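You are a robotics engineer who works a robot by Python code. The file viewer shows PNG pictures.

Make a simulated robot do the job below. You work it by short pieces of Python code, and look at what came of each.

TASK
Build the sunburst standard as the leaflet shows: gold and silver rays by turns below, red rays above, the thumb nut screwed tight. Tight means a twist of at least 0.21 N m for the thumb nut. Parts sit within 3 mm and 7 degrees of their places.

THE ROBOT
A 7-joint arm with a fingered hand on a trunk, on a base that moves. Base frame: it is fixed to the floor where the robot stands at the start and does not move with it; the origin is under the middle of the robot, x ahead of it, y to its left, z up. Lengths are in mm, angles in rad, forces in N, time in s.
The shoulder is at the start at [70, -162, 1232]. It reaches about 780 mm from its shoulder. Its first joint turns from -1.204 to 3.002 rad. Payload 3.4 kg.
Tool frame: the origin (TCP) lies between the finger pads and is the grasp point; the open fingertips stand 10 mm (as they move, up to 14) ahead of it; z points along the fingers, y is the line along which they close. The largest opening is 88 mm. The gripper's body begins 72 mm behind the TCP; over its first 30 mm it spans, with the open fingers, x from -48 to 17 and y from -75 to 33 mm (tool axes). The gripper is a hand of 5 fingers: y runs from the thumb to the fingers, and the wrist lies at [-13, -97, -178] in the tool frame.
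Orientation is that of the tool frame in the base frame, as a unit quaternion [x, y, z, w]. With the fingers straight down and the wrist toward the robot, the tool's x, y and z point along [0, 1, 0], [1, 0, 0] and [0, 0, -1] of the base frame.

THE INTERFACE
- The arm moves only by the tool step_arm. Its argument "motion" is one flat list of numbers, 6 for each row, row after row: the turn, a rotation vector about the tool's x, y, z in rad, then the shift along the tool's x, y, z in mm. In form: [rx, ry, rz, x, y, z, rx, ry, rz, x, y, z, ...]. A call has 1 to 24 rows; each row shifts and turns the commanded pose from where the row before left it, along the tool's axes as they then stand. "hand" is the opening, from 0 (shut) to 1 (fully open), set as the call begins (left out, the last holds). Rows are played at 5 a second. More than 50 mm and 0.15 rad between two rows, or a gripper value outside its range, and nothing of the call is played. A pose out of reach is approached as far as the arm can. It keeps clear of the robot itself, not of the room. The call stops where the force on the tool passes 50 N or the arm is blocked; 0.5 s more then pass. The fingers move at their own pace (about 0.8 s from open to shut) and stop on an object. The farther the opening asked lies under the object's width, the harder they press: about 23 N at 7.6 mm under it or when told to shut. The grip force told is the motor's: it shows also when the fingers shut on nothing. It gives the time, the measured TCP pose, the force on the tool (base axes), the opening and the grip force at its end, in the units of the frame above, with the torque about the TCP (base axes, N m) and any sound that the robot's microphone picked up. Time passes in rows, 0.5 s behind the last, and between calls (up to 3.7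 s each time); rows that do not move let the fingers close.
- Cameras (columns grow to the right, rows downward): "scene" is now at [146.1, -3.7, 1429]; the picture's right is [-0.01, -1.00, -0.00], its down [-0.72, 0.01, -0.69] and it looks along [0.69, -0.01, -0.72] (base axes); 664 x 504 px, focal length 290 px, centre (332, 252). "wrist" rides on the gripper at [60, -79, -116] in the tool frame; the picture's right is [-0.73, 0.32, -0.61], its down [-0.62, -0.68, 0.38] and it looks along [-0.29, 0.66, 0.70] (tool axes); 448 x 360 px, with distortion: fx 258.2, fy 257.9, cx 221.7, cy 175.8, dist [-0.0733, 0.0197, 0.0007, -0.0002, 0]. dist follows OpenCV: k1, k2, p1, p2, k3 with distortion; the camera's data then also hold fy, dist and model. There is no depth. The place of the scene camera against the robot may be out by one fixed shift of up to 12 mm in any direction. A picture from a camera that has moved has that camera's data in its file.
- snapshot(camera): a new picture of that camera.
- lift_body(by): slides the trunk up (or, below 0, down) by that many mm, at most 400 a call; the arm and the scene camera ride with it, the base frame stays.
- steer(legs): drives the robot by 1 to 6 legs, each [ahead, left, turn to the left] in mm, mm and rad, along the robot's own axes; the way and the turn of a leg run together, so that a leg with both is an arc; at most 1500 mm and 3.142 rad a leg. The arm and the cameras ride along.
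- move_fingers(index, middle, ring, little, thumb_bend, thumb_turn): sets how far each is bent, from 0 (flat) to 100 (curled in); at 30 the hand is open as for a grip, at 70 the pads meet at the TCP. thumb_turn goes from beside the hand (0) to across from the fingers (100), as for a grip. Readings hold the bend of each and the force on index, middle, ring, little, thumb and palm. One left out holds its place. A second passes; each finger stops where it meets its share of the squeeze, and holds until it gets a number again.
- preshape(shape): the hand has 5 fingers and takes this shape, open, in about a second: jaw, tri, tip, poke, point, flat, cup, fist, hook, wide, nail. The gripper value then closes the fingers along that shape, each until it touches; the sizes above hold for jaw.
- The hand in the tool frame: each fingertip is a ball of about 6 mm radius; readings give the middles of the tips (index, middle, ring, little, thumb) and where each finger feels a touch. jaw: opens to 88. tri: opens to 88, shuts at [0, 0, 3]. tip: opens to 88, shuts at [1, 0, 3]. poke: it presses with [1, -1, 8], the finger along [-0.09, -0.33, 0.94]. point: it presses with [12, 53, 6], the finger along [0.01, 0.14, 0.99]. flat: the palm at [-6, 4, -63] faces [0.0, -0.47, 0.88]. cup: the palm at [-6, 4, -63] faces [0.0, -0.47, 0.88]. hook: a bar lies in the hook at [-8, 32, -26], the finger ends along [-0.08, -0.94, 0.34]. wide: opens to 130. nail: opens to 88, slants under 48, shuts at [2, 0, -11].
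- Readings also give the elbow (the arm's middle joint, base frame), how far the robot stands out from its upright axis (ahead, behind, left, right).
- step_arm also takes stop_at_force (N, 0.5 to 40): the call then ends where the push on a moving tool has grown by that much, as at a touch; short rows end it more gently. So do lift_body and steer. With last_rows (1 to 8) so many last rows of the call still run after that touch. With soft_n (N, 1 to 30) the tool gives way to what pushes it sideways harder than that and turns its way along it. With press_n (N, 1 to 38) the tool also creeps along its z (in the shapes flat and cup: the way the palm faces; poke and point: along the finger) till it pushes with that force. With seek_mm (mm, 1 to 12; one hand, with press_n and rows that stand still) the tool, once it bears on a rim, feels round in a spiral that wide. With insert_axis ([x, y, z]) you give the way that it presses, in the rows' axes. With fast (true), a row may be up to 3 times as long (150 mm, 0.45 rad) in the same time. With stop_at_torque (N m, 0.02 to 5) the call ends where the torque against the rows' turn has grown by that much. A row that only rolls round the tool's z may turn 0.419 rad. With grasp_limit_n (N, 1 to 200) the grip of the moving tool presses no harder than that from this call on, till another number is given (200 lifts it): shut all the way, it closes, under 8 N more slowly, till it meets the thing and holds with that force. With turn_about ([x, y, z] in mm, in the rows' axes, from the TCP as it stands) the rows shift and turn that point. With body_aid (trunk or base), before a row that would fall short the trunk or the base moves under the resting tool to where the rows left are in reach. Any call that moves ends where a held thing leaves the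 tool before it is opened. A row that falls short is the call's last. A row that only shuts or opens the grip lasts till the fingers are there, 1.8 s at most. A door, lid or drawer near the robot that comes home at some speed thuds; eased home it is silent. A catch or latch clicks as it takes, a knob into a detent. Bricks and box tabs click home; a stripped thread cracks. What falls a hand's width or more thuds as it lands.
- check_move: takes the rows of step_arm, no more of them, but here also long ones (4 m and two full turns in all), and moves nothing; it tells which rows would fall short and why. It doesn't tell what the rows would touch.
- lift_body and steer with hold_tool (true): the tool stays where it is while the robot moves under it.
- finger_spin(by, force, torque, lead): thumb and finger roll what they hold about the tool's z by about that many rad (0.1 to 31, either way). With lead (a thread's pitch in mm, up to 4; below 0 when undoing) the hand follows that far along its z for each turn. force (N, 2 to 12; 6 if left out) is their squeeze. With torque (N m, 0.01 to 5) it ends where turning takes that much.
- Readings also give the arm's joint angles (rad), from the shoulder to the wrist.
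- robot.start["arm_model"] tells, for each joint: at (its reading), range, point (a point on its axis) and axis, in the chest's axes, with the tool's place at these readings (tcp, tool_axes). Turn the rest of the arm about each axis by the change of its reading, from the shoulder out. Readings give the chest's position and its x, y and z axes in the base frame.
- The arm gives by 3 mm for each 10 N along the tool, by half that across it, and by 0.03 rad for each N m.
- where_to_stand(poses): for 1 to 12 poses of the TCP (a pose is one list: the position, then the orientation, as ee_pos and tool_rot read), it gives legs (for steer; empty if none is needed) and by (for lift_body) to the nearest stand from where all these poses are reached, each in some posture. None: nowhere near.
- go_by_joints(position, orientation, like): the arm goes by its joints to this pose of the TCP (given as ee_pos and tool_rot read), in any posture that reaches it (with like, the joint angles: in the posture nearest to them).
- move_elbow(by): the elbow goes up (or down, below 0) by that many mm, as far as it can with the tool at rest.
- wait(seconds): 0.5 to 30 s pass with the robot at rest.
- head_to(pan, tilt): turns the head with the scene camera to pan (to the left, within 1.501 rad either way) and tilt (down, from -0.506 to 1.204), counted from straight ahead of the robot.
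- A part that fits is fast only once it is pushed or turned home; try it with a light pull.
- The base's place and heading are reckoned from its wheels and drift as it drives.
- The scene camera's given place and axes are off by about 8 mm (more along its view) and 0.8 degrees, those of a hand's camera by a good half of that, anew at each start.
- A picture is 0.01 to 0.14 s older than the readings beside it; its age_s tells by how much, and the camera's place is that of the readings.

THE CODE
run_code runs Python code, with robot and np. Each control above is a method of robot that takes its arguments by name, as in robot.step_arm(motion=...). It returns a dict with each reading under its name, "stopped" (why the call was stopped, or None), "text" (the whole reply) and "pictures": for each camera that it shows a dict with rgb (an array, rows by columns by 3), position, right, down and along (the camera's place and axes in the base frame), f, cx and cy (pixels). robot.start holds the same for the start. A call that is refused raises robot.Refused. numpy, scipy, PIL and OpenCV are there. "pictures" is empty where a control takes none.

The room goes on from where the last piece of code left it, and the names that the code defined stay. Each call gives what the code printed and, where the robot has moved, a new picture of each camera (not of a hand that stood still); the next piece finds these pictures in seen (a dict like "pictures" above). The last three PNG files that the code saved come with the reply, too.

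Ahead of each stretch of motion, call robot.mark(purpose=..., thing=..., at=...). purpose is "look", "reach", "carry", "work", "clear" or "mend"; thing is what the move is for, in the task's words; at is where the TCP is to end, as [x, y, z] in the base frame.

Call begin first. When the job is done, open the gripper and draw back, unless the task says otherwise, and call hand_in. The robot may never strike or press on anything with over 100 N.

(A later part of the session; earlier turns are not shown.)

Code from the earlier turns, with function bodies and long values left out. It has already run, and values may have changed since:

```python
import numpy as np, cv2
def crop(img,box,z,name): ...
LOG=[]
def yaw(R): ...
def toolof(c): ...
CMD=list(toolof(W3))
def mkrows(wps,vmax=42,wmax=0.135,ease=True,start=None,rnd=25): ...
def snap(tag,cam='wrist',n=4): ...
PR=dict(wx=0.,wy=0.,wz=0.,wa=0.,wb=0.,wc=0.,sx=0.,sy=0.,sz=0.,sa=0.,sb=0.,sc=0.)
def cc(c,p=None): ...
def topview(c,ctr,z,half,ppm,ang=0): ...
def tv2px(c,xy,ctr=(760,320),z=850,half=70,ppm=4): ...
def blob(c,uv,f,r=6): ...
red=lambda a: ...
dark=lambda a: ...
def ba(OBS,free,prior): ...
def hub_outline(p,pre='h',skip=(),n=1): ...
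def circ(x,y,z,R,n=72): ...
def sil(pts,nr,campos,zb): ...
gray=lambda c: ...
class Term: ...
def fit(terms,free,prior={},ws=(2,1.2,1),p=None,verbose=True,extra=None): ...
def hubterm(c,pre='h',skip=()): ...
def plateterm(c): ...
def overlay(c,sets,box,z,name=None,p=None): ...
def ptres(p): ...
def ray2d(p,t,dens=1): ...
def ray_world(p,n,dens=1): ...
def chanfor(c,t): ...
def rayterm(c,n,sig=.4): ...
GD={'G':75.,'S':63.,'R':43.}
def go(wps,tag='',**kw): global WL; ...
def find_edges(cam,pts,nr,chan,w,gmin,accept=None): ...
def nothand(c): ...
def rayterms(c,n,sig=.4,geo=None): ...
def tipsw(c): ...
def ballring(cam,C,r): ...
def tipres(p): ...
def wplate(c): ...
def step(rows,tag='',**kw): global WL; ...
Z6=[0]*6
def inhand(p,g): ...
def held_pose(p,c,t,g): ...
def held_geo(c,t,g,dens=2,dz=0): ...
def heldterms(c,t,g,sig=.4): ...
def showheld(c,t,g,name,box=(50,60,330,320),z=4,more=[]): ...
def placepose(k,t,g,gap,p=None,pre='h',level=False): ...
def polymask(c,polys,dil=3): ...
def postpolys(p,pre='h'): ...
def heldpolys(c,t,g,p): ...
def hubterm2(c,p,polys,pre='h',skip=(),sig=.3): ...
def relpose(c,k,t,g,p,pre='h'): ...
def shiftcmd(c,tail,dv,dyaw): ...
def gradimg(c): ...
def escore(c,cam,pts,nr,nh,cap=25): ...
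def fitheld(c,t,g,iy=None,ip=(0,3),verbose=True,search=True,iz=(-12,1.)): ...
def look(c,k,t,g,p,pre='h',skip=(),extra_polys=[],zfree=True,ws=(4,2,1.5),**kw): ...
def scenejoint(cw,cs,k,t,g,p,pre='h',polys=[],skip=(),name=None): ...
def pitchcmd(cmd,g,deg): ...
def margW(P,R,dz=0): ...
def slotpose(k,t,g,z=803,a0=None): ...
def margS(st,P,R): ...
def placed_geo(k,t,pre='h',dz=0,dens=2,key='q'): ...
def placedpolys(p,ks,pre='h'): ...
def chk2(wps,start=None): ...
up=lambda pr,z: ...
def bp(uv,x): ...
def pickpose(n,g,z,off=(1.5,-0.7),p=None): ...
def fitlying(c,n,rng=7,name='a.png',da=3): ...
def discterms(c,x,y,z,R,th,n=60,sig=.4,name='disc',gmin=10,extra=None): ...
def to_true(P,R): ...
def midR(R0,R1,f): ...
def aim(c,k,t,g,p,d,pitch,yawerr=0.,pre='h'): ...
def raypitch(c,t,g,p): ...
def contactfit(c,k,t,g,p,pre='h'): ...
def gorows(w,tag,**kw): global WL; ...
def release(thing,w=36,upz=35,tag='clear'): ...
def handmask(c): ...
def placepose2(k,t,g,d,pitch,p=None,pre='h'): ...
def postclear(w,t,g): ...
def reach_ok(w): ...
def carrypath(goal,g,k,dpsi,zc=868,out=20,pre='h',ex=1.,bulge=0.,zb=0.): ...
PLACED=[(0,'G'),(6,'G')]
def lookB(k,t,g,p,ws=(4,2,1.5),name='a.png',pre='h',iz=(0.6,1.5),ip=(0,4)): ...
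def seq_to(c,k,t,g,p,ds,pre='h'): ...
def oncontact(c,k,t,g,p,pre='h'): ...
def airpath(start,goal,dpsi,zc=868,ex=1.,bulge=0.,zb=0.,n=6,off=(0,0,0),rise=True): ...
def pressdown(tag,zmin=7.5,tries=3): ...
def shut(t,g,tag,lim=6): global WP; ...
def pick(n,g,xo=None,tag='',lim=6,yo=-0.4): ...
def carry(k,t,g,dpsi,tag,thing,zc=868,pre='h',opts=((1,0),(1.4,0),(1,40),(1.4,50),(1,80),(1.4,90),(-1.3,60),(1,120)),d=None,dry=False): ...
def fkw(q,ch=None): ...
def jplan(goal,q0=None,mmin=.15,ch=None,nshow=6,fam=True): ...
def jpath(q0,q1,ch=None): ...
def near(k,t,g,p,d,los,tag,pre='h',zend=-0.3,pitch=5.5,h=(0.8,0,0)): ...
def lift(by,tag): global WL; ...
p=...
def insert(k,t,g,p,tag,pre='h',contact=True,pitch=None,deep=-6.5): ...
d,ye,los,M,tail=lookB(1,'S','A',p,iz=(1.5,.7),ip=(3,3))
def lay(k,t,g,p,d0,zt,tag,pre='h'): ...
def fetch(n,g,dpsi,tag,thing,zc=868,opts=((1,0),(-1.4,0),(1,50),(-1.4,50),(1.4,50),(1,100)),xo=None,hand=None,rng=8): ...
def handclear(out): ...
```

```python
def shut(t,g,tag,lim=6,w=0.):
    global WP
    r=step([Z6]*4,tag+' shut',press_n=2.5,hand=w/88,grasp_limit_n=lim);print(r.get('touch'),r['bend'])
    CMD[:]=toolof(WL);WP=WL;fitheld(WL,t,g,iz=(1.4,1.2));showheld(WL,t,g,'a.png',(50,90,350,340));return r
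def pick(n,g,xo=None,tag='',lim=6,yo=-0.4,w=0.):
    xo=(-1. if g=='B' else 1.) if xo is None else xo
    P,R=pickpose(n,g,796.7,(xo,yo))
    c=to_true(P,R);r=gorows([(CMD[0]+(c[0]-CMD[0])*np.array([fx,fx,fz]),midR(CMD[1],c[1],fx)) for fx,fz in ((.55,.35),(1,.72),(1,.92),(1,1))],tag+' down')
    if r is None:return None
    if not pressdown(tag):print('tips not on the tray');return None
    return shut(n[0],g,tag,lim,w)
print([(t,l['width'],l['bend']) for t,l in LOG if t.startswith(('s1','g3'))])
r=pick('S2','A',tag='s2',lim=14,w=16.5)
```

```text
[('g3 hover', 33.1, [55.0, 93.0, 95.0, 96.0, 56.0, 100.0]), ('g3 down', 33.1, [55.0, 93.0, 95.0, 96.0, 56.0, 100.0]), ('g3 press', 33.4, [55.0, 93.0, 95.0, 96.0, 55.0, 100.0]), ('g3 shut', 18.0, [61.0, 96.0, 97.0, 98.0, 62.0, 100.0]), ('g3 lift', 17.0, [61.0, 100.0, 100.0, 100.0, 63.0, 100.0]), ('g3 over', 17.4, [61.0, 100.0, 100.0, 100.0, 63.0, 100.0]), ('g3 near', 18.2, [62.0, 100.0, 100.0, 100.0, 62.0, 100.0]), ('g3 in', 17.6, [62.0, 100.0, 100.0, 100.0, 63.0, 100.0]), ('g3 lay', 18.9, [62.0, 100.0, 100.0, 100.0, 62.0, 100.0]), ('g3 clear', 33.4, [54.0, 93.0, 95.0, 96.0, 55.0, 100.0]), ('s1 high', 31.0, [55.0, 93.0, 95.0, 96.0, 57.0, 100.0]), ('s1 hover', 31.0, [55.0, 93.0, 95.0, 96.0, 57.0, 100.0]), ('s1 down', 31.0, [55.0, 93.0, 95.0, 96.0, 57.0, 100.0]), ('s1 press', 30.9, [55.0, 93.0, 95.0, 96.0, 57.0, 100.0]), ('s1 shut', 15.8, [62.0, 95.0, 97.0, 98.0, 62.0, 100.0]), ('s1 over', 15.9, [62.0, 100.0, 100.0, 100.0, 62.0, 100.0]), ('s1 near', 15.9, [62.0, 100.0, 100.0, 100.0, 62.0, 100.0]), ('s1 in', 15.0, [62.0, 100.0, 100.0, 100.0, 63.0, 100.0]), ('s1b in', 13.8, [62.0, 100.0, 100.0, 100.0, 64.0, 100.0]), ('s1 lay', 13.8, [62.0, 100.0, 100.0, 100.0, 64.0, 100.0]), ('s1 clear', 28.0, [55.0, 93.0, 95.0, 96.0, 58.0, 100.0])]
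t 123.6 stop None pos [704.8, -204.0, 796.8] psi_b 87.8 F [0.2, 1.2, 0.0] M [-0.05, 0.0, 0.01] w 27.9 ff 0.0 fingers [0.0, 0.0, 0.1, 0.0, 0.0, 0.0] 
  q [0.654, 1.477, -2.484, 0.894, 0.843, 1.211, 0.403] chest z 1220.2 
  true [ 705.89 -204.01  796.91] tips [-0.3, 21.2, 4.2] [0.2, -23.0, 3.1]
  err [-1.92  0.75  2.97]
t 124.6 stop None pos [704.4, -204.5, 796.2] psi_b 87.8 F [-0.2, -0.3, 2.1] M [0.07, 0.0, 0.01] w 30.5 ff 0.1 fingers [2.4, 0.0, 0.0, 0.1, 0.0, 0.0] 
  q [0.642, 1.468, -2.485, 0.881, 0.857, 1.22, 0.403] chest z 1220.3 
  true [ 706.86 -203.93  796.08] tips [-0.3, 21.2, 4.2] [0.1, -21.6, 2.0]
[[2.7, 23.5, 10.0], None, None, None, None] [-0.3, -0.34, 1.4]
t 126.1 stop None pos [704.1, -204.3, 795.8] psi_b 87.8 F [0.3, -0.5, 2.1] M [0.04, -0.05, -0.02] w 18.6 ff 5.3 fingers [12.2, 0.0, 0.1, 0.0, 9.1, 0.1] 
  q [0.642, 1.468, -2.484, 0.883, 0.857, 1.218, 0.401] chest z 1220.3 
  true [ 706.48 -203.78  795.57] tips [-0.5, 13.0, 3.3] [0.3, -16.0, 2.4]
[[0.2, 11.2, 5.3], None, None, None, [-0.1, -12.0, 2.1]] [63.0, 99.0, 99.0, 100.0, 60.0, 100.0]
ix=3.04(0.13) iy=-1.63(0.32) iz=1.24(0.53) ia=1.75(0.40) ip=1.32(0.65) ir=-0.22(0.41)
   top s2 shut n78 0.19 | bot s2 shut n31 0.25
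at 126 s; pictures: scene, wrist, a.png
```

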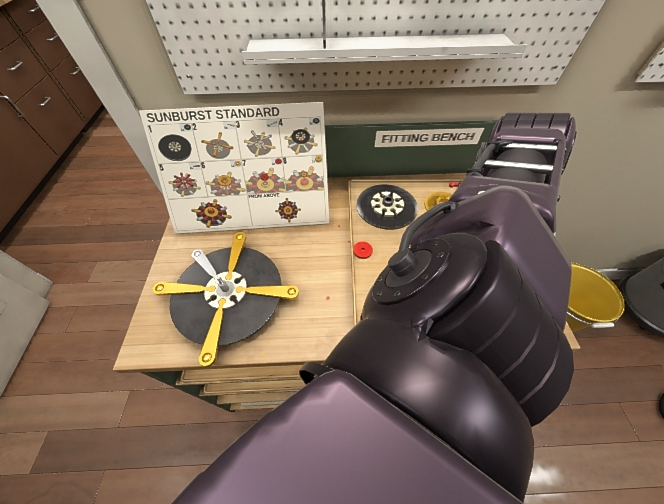

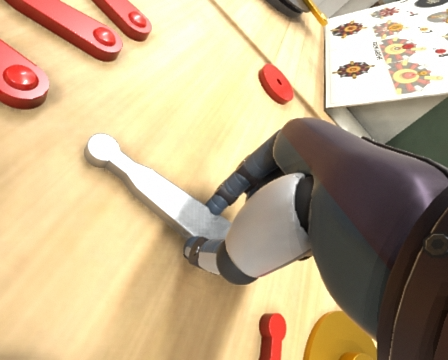

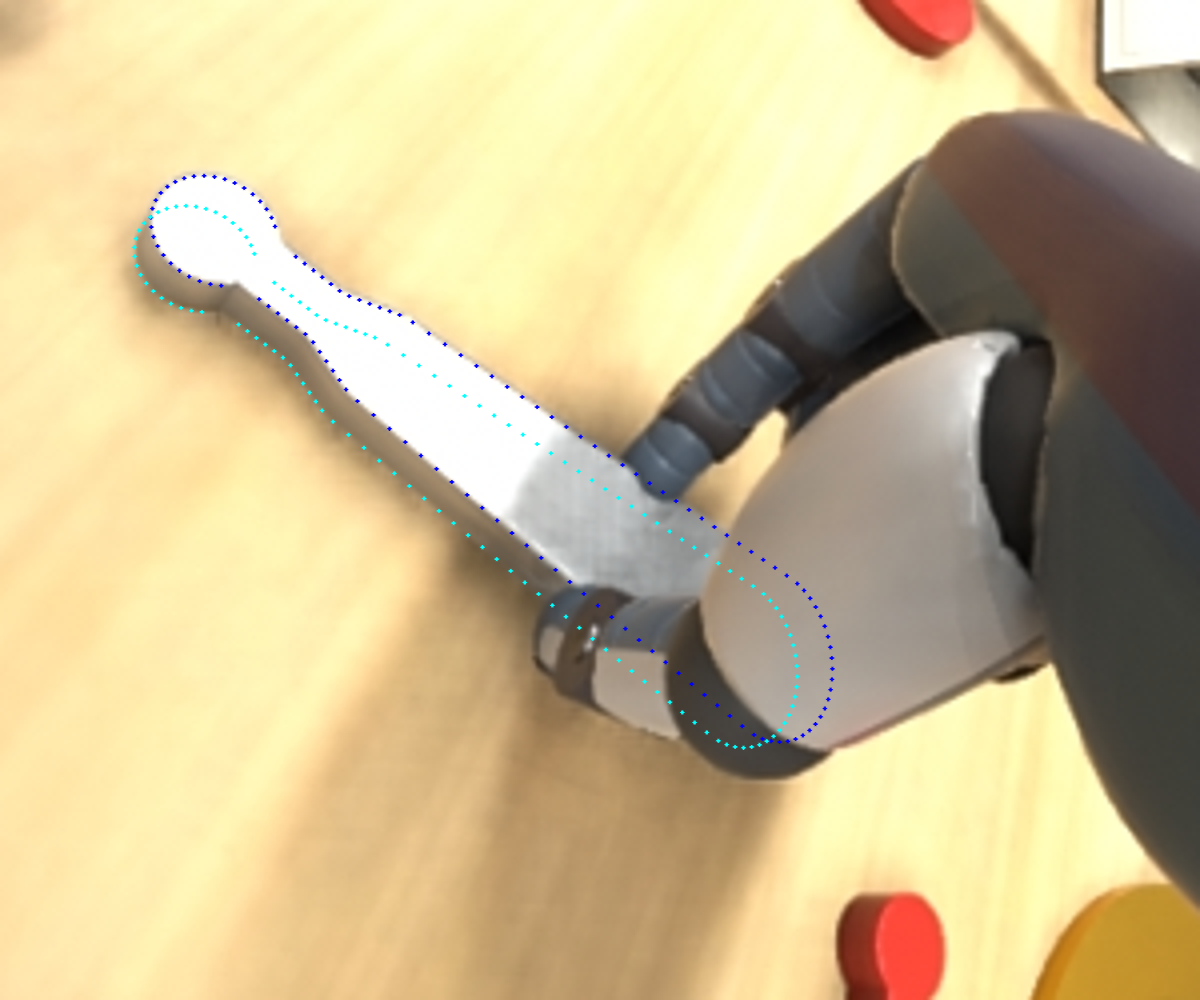

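```python
PR.update(hx=750.5,hy=332.5,hz=817.,ha=-18.8)
r=carry(7,'S','A',-np.pi/4,'s2','second silver ray',zc=862)
if r:p=dict(PR);d,ye,los,M,tail=lookB(7,'S','A',p,ws=(8,5,3,1.5),iz=(1.4,1.),ip=(0,1.5));print(r['bend'])
```

```text
1 0 14 32 every row is in reach
t 130.1 stop None pos [795.4, 240.5, 839.6] psi_b 39.6 F [-0.2, 0.3, -0.3] M [0.0, -0.01, 0.0] w 17.0 ff 2.9 fingers [4.5, 0.1, 0.0, 0.1, 4.5, 0.0] 
  q [1.089, 1.11, -1.738, 1.995, 0.363, -1.11, 1.513] chest z 1220.3 
  true [795.68 241.89 840.45] err [ 2.81  1.03 -0.04] rot mrad [-0.98  0.83 -2.11] tips [-0.2, 13.5, 4.6] [0.5, -16.7, 2.9]
ix=2.65(0.15) iy=-1.57(0.30) iz=1.72(0.49) ia=2.90(0.37) ip=-0.76(0.64) ir=-1.57(0.42)
   top s2 over n73 0.22 | bot s2 over n34 0.47
hx=751.18(0.06) hy=332.94(0.05) ha=-18.64(0.09) hz=818.09(0.13)
   hub s2 over n69 0.31
tail-key [ 3.41 -3.27  4.05] yaw 0.88 los [ 0.01  0.56 -1.  ] hits at [ 3.46 -0.99  0.  ]
pitch 7.1
[62.0, 100.0, 100.0, 100.0, 61.0, 100.0]
at 130 s; pictures: scene, wrist, a.png
```

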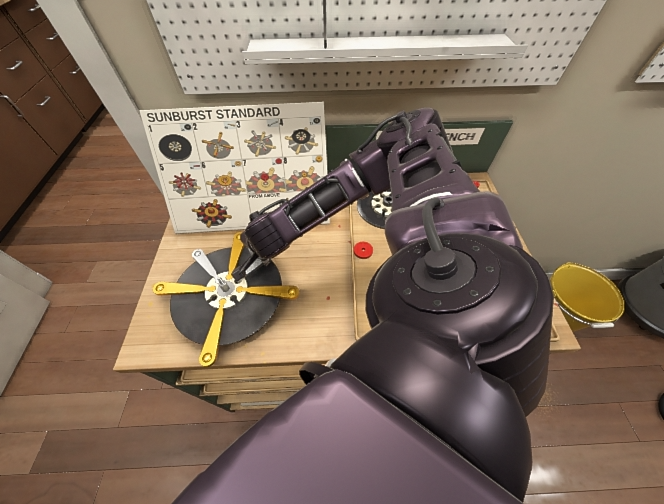

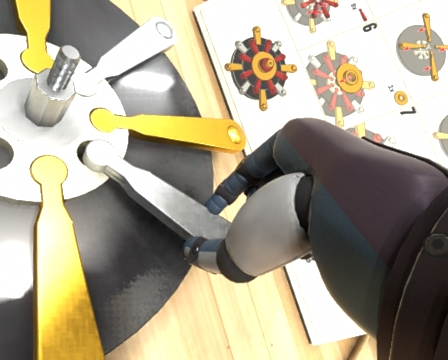

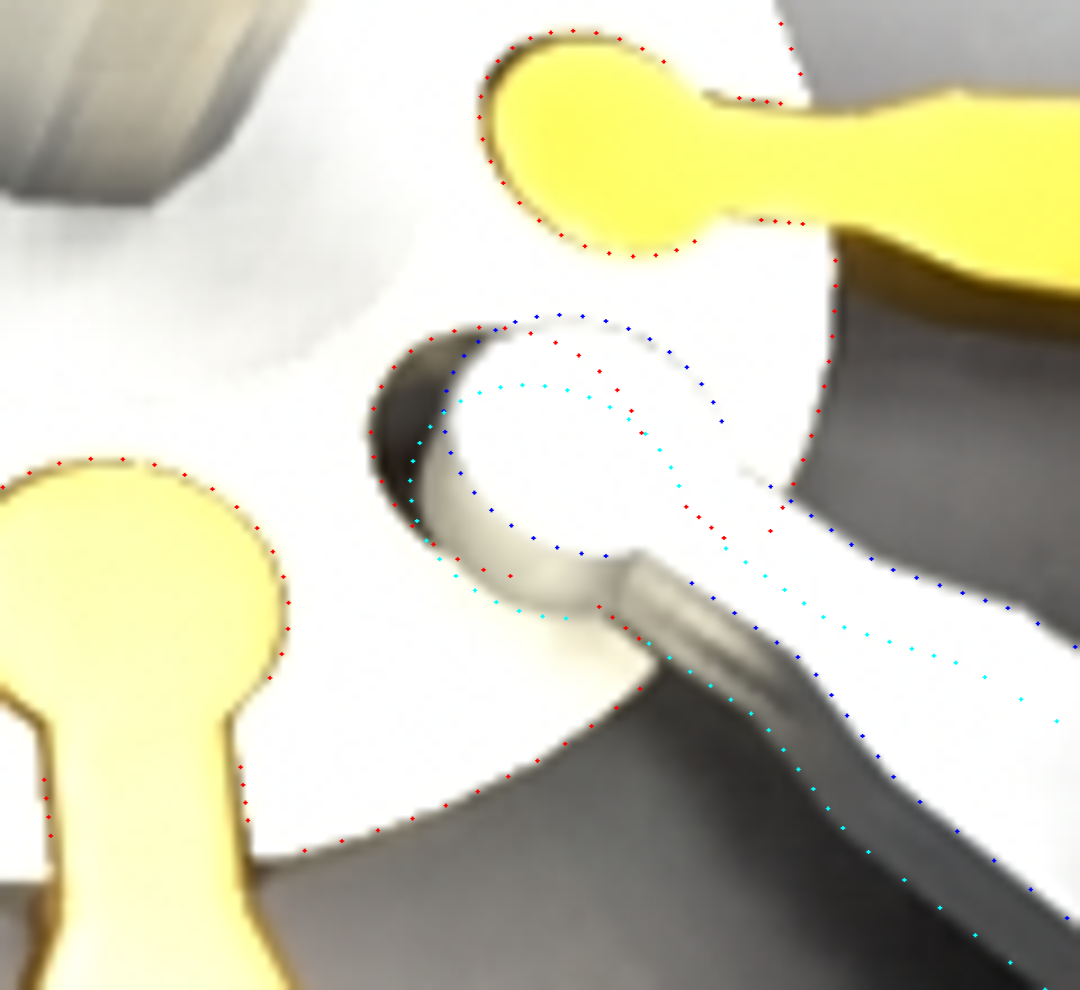

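```python
ds=[(1.6,-1.6,2.4,6.5),(0.6,-0.6,1.0,6.),(0.3,0.1,-0.4,6.)]
r=gorows(seq_to(WL,7,'S','A',p,ds),'s2 near');print(r['bend'])
d,ye,los,M,tail=lookB(7,'S','A',p,iz=(1.7,.7),ip=(0,2))
```

```text
t 131.2 stop None pos [794.5, 246.3, 832.5] psi_b 38.5 F [-0.5, -0.7, -0.9] M [0.02, 0.0, 0.0] w 17.6 ff 3.8 fingers [4.2, 0.0, 0.0, 0.0, 4.0, 0.1] 
  q [1.072, 1.091, -1.73, 1.969, 0.36, -1.096, 1.539] chest z 1220.3 
  true [794.2  246.52 833.12] tips [0.3, 14.8, 3.0] [0.1, -16.7, 1.9]
  err [ 0.46  2.18 -1.63]
[62.0, 98.0, 100.0, 100.0, 61.0, 100.0]
ix=2.82(0.13) iy=-1.19(0.28) iz=1.50(0.43) ia=0.28(0.35) ip=1.75(0.56) ir=-1.86(0.38)
   top s2 near n75 0.24 | bot s2 near n35 0.57
hx=749.76(0.04) hy=332.99(0.04) ha=-18.66(0.05) hz=817.99(0.10)
   hub s2 near n88 0.22
tail-key [-1.82  3.15  1.23] yaw -2.66 los [-0.   0.6 -1. ] hits at [-1.82  3.88  0.  ]
pitch 3.4
at 131 s; pictures: scene, wrist, a.png
```

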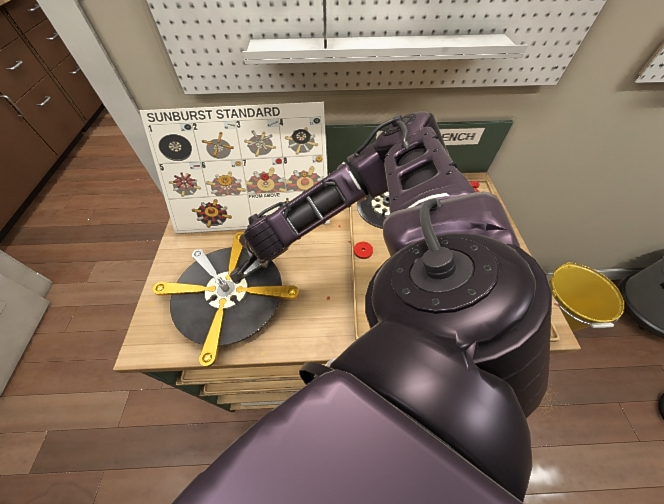

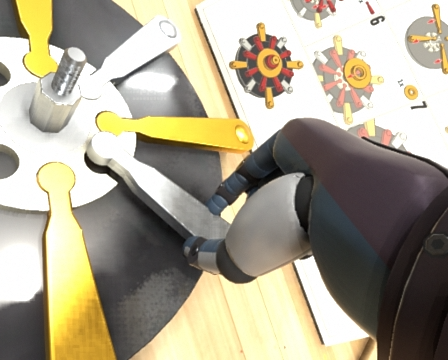

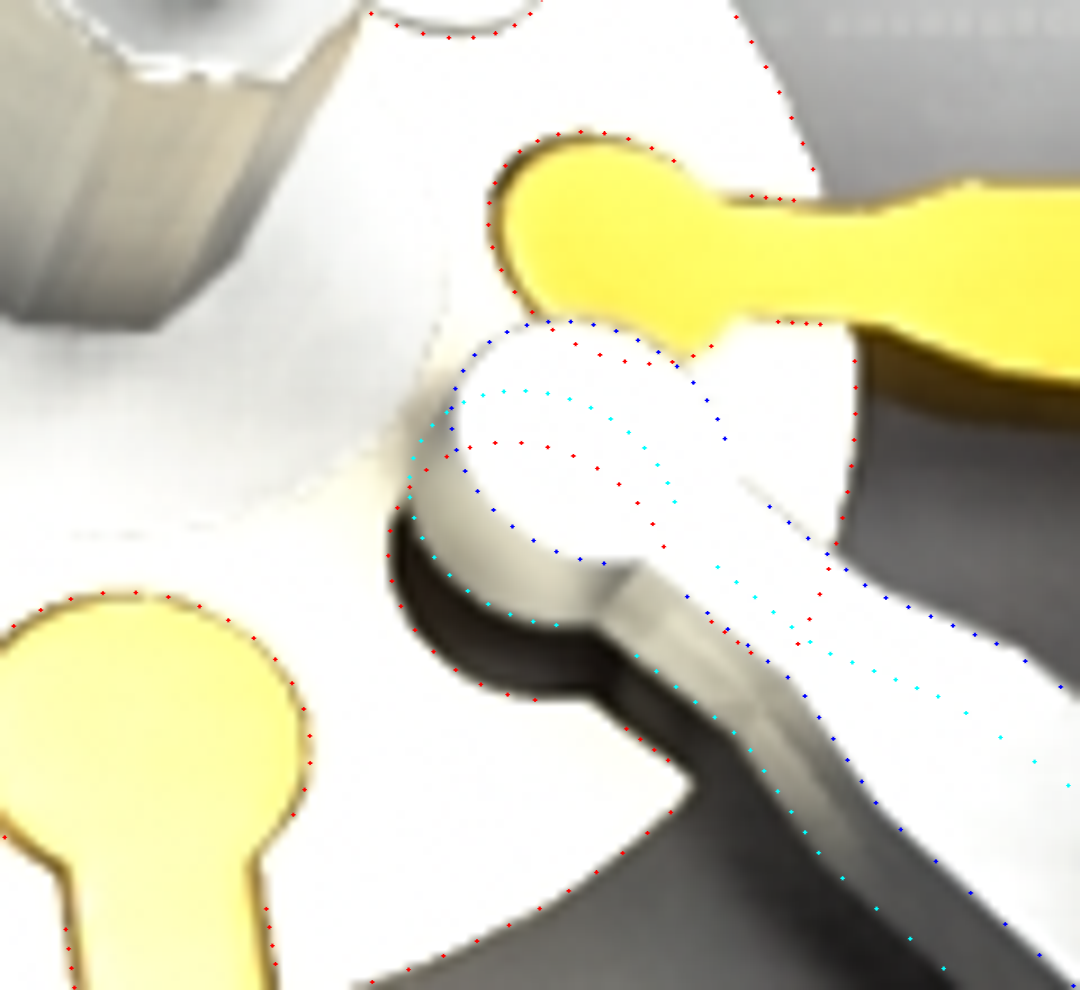

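```python
r=insert(7,'S','A',p,'s2');print(r['bend'])
d,ye,los,M,tail=lookB(7,'S','A',p,iz=(1.5,.7),ip=(2,3))
```

```text
on contact [-1.82  3.7   0.3 ]
t 133.4 stop None pos [794.8, 242.0, 825.7] psi_b 41.4 F [0.1, 0.4, -0.2] M [0.01, 0.0, 0.01] w 18.0 ff 5.4 fingers [2.8, 0.1, 0.0, 0.0, 2.8, 0.0] 
  q [1.056, 1.103, -1.735, 1.948, 0.34, -1.026, 1.506] chest z 1220.3 
  true [795.5  242.24 824.86] tips [-0.1, 13.7, 4.2] [0.1, -16.7, 1.9]
  err [ 1.37 -0.14 -2.56]
[62.0, 96.0, 98.0, 98.0, 60.0, 100.0]
ix=3.42(0.13) iy=-1.58(0.28) iz=1.33(0.44) ia=0.58(0.46) ip=4.24(0.73) ir=-1.49(0.41)
   top s2 in n73 0.20 | bot s2 in n22 0.40
hx=750.13(0.04) hy=331.80(0.04) ha=-18.59(0.07) hz=816.91(0.09)
   hub s2 in n69 0.20
tail-key [ 0.25 -1.44 -2.75] yaw 0.35 los [-0.04  0.6  -1.  ] hits at [ 0.37 -3.09  0.  ]
pitch 0.8
at 133 s; pictures: scene, wrist, a.png
```

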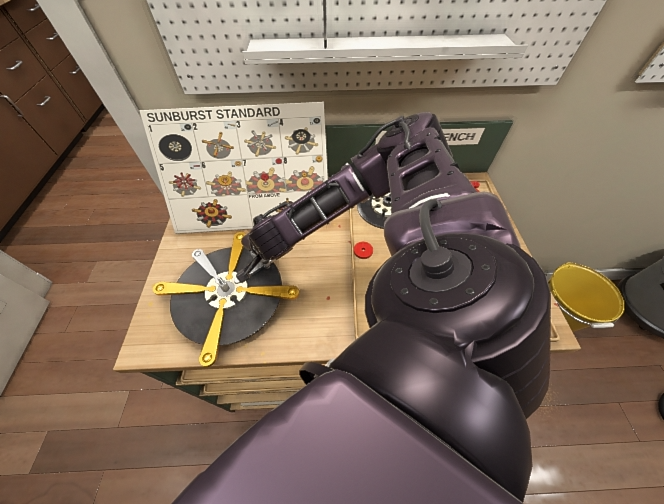

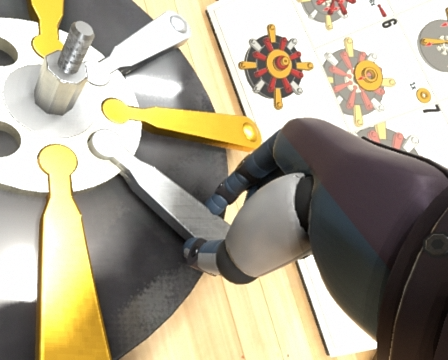

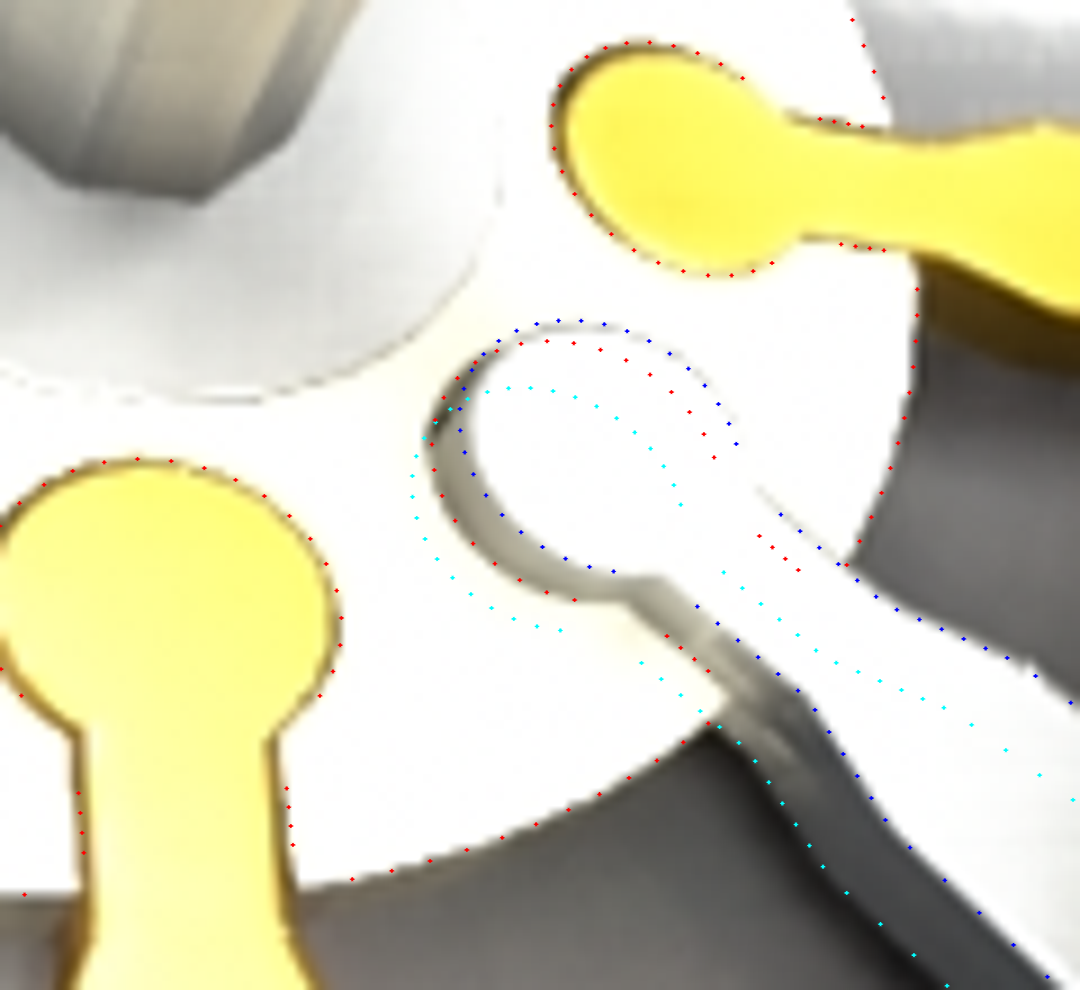

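```python
r=lay(7,'S','A',p,d,2.2,'s2 lay')
r=release('second silver ray',w=31,upz=38,tag='s2 clear');PLACED.append((7,'S'))
crop(WL['rgb'],(0,0,448,280),3,'b.png')
r=fetch('S3','B',-0.75*np.pi,'s3','third silver ray')
```

```text
t 134.5 stop None pos [796.2, 242.3, 819.9] psi_b 40.9 F [-0.7, 0.0, -0.1] M [0.0, -0.03, -0.01] w 17.1 ff 4.0 fingers [4.1, 0.0, 0.0, 0.1, 4.1, 0.0] 
  q [1.04, 1.098, -1.731, 1.93, 0.333, -1.011, 1.524] chest z 1220.3 
  true [794.91 242.11 819.65] tips [-0.1, 13.7, 4.2] [-0.9, -16.1, 1.3]
  err [ 1.09  0.06 -2.01]
[[-0.6, 9.4, 3.7], None, None, None, [-0.1, -12.0, 1.9]]
t 136.6 stop None pos [794.7, 243.1, 858.3] psi_b 41.0 F [-0.2, 0.2, -1.3] M [0.0, 0.01, -0.01] w 32.6 ff 0.1 fingers [0.0, 0.0, 0.0, 0.0, 0.0, 0.0] 
  q [1.096, 1.187, -1.688, 2.025, 0.435, -0.986, 1.471] chest z 1220.3 
  true [793.16 243.72 858.7 ] tips [-0.2, 22.2, 3.3] [-0.6, -23.0, 1.7]
  err [-0.66  1.66 -0.96]
1 0 20 101 every row is in reach
t 141.4 stop None pos [672.7, -298.2, 816.6] psi_b -93.2 F [-0.1, -0.1, 0.4] M [0.0, -0.04, 0.02] w 32.6 ff 0.1 fingers [0.0, 0.0, 0.1, 0.0, 0.0, 0.1] 
  q [0.895, 1.761, -2.14, 1.463, 1.223, -0.819, 2.592] chest z 1219.7 
  true [ 675.76 -294.94  816.37] err [ 4.17  1.44 -4.63] rot mrad [ 3.62 -1.4   0.93] tips [-0.2, 22.2, 3.3] [-0.6, -23.0, 1.7]
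S3x=608.43(0.09) S3y=-275.10(0.12) S3a=-17.48(0.09)
   S3 s3 hover n68 0.36 | S3b s3 hover n22 0.52
moved by 0.3 -0.3 0.9
at 141 s; pictures: scene, wrist, b.png, a.png
```

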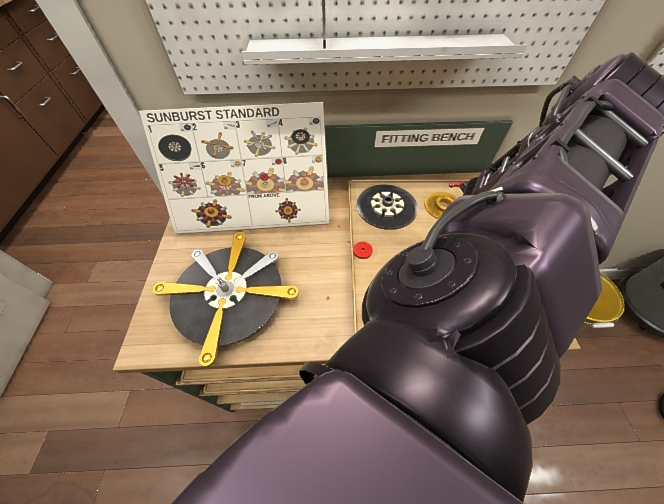

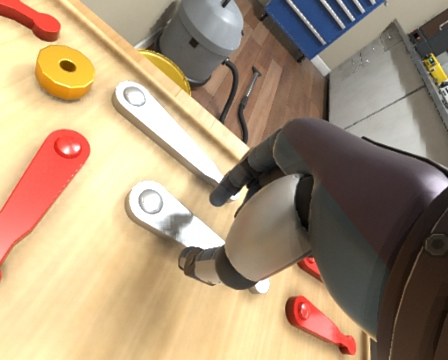

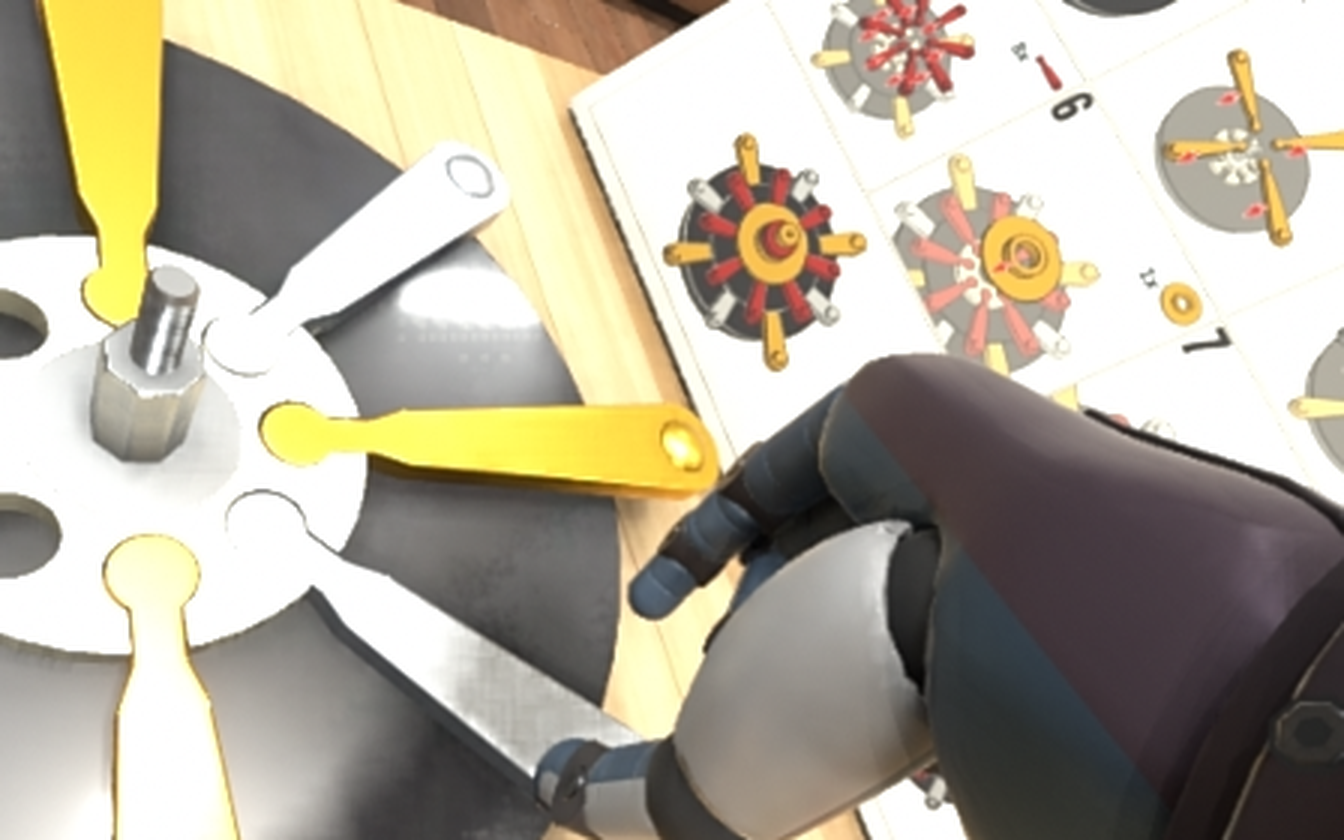

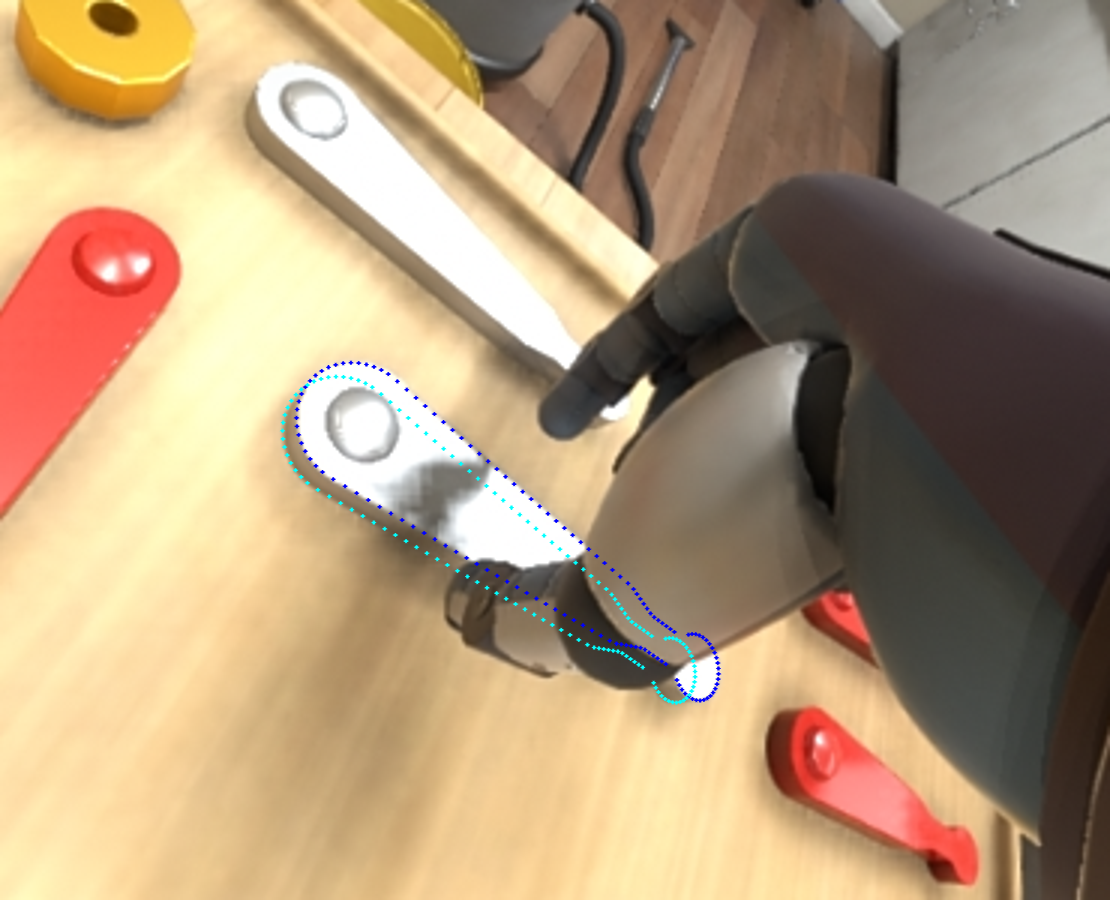

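```python
overlay(WL,[(ray_world(PR,'S3',2)[0],(0,0,255))],(0,0,448,360),2,'a.png')
```

```text
at 141 s; pictures: a.png
```

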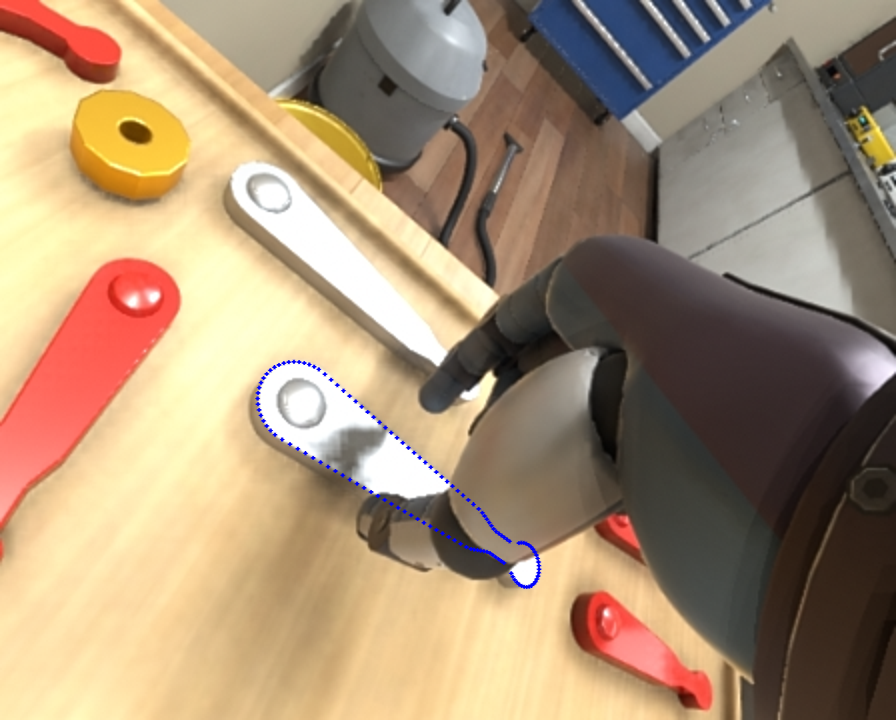

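```python
GD['S']=74
r=pick('S3','B',tag='s3')
```

```text
t 142.6 stop None pos [677.7, -301.3, 795.9] psi_b -92.5 F [0.5, -0.6, 0.4] M [-0.03, 0.01, 0.02] w 32.6 ff 0.0 fingers [0.0, 0.0, 0.0, 0.1, 0.1, 0.0] 
  q [0.874, 1.679, -2.197, 1.384, 1.269, -0.742, 2.601] chest z 1219.7 
  true [ 678.86 -297.63  796.59] tips [-0.2, 22.2, 3.3] [-0.6, -23.0, 1.7]
  err [ 3.17  1.82 -4.74]
t 143.4 stop None pos [676.5, -300.1, 796.1] psi_b -92.7 F [1.2, -0.3, 2.2] M [-0.01, 0.0, 0.0] w 32.9 ff 0.0 fingers [1.0, 0.0, 0.0, 0.0, 1.1, 0.0] 
  q [0.871, 1.674, -2.201, 1.379, 1.271, -0.737, 2.606] chest z 1219.8 
  true [ 678.33 -298.11  795.69] tips [-0.1, 21.3, 3.0] [-0.6, -23.0, 1.7]
[[3.2, 23.3, 9.8], None, None, None, [2.7, -25.7, 9.3]] [0.1, -0.16, 0.63]
t 144.8 stop None pos [676.7, -300.2, 796.4] psi_b -92.7 F [-1.2, -1.3, 2.5] M [0.01, 0.01, -0.02] w 17.8 ff 6.2 fingers [7.4, 0.0, 0.1, 0.1, 6.1, 0.0] 
  q [0.873, 1.676, -2.199, 1.379, 1.272, -0.738, 2.601] chest z 1219.7 
  true [ 678.63 -298.18  796.05] tips [0.3, 15.4, 3.6] [-0.3, -14.9, 3.1]
[[1.1, 13.4, 4.8], None, None, None, [1.3, -12.3, 2.6]] [61.0, 95.0, 97.0, 97.0, 62.0, 100.0]
ix=0.13(0.10) iy=-0.20(0.25) iz=1.48(0.41) ia=0.99(0.18) ip=-0.55(0.27) ir=-0.50(0.50)
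   top s3 shut n61 0.36 | bot s3 shut n21 0.65
at 145 s; pictures: scene, wrist, a.png
```

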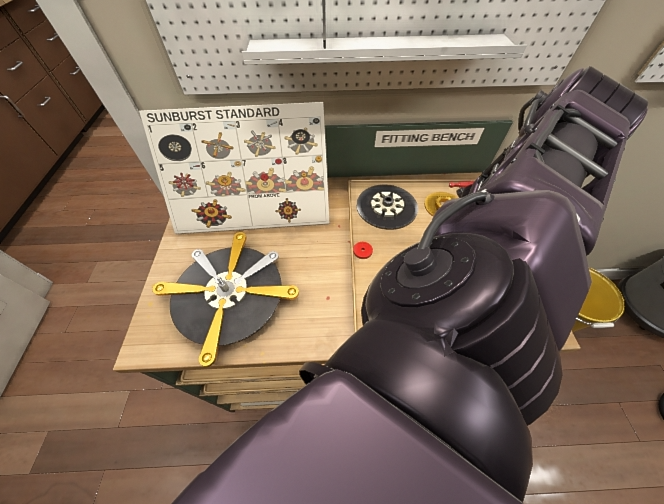

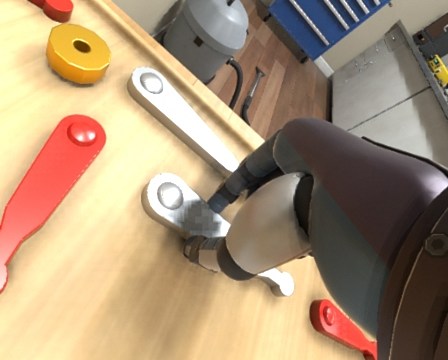

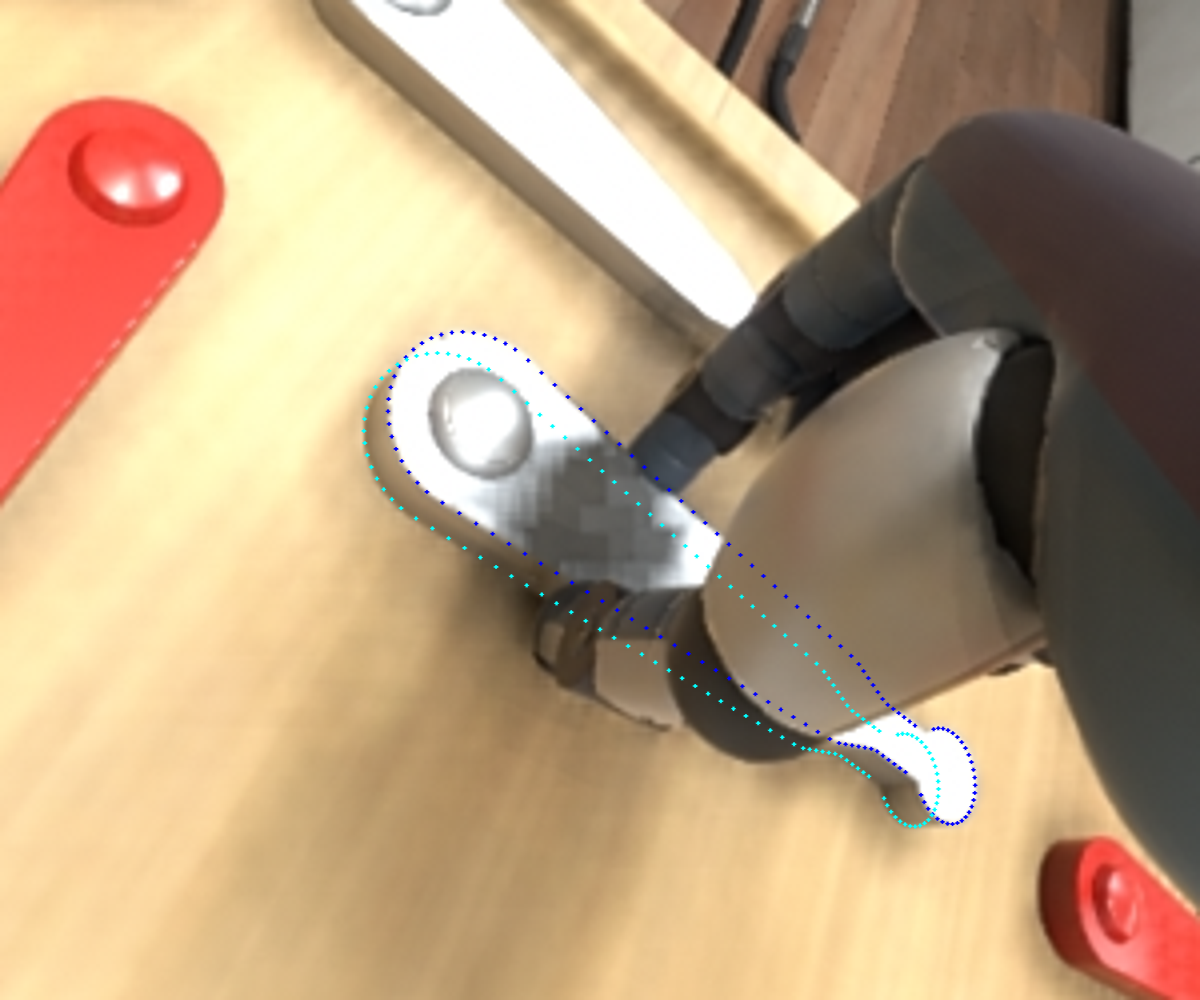

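```python
PR.update(hx=751,hy=333,hz=817,ha=-18.8)
w=carry(3,'S','B',.75*np.pi,'s3','silver ray',zc=868,dry=True)
if w is None: w=carry(3,'S','B',.75*np.pi,'s3','silver ray',zc=900,dry=True)
if w is not None:
    for P,R in w: print(P.round(),round(np.degrees(yaw(R))))
```

```text
1 0 21 20 would fall short: row 10, 11, 12, 13, 14, 15, 19, 20, 21 (row 10: joint 6, 7 at its end (1 is at the shoulder); short by 33.0 mm and 0.087 rad; anothe
1.4 0 23 23 would fall short: row 11, 13, 14, 15, 16, 17, 18, 21, 22, 23 (row 11: joint 6 at its end (1 is at the shoulder); short by 26.0 mm and 0.07 rad; anothe
1 40 21 17 would fall short: row 11, 12, 13, 14, 15, 17, 18, 19, 20, 21 (row 11: joint 1, 7 at its end (1 is at the shoulder); short by 33.0 mm and 0.087 rad; an
1.4 50 23 19 would fall short: row 13 (row 13: joint 3, 6 at its end (1 is at the shoulder); short by 22.0 mm and 0.052 rad; another posture of the arm reaches the
1 80 22 14 would fall short: row 12, 13, 14, 15, 16, 17, 18, 19, 20, 21, 22 (row 12: joint 1, 7 at its end (1 is at the shoulder); short by 11.0 mm and 0.035 rad
1.4 90 24 16 every row is in reach
-1.3 60 22 5 would fall short: row 11, 12, 13, 14, 15, 17, 18, 19, 20, 21, 22 (row 11: joint 1, 7 at its end (1 is at the shoulder); short by 33.0 mm and 0.087 rad
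1 120 22 2 every row is in reach
1 0 22 35 would fall short: row 11, 14, 17, 18, 19, 20, 21, 22 (row 11: joint 6, 7 at its end (1 is at the shoulder); short by 43.0 mm and 0.122 rad; another po
1.4 0 24 35 would fall short: row 13, 17, 18, 19, 20, 21, 22, 23, 24 (row 13: joint 4, 6 at its end (1 is at the shoulder); short by 41.0 mm and 0.105 rad; anothe
1 40 22 25 would fall short: row 14, 15, 16, 17, 18, 19, 20, 21, 22 (row 14: joint 1, 2, 7 at its end (1 is at the shoulder); short by 7.0 mm and 0.017 rad; anot
1.4 50 24 25 would fall short: row 17, 18, 19, 20, 21, 22, 23, 24 (row 17: joint 1, 2 at its end (1 is at the shoulder); short by 21.0 mm and 0.052 rad; another po
1 80 22 21 would fall short: row 15, 16, 17, 18, 19, 20, 21, 22 (row 15: joint 1, 2 at its end (1 is at the shoulder); short by 11.0 mm and 0.035 rad; another po
1.4 90 24 20 every row is in reach
-1.3 60 23 24 would fall short: row 15, 16, 17, 18, 19, 20, 21, 22, 23 (row 15: joint 1, 2, 7 at its end (1 is at the shoulder); short by 38.0 mm and 0.122 rad; ano
1 120 23 20 would fall short: row 17, 18, 19, 20, 21, 22, 23 (row 17: joint 1, 2 at its end (1 is at the shoulder); short by 41.0 mm and 0.105 rad; another postur
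at 145 s; pictures: scene, wrist
```

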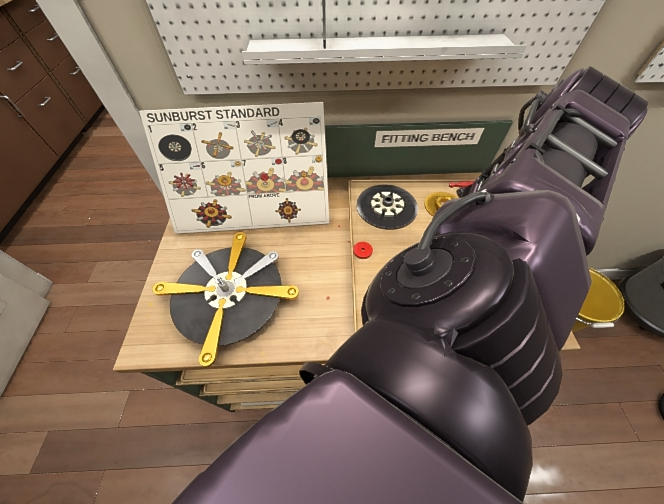

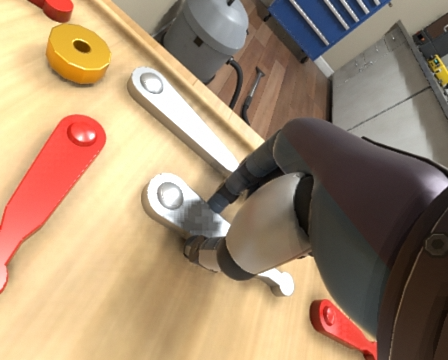

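```python
r=None
for zc in (908,916):
    r=carry(3,'S','B',.75*np.pi,'s3','silver ray',zc=zc,opts=((1.4,90),(1.4,75),(1.7,90),(1.7,110),(1.4,110)))
    if r: break
if r:
    k,t,g=3,'S','B';p=dict(PR); d,ye,los,M,tail=lookB(k,t,g,p,ws=(8,5,3,1.5),iz=(1.4,1.),ip=(0,1.5))
```

```text
1.4 90 24 26 would fall short: row 18, 19, 20, 21, 22, 23, 24 (row 18: joint 1, 2 at its end (1 is at the shoulder); short by 30.0 mm and 0.052 rad; another postur
1.4 75 24 27 would fall short: row 18, 19, 20, 21, 22, 23, 24 (row 18: joint 1, 2 at its end (1 is at the shoulder); short by 34.0 mm and 0.07 rad; another posture
1.7 90 26 27 every row is in reach
t 151.1 stop None pos [698.6, 426.7, 839.2] psi_b 40.5 F [0.2, 0.2, -0.5] M [0.02, 0.03, 0.0] w 17.9 ff 5.7 fingers [5.6, 0.1, 0.0, 0.0, 5.4, 0.0] 
  q [1.48, 0.452, -2.238, 1.874, 0.499, -1.122, 2.173] chest z 1222.1 
  true [699.02 427.41 839.27] err [-2.31 -2.31 -1.82] rot mrad [0.22 3.75 2.94] tips [-0.1, 13.7, 3.0] [-0.1, -15.6, 1.8]
ix=0.46(0.11) iy=-1.49(0.26) iz=0.99(0.42) ia=-3.69(0.23) ip=-0.14(0.29) ir=0.57(0.56)
   top s3 over n56 0.44 | bot s3 over n17 0.94
hx=751.91(0.25) hy=332.54(0.28) ha=-19.08(0.21) hz=815.06(0.36)
   hub s3 over n49 0.11
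tail-key [ 5.17 13.18  9.09] yaw -4.26 los [-0.84 -0.51 -1.  ] hits at [-2.45  8.58  0.  ]
pitch 4.7
at 151 s; pictures: scene, wrist, a.png
```

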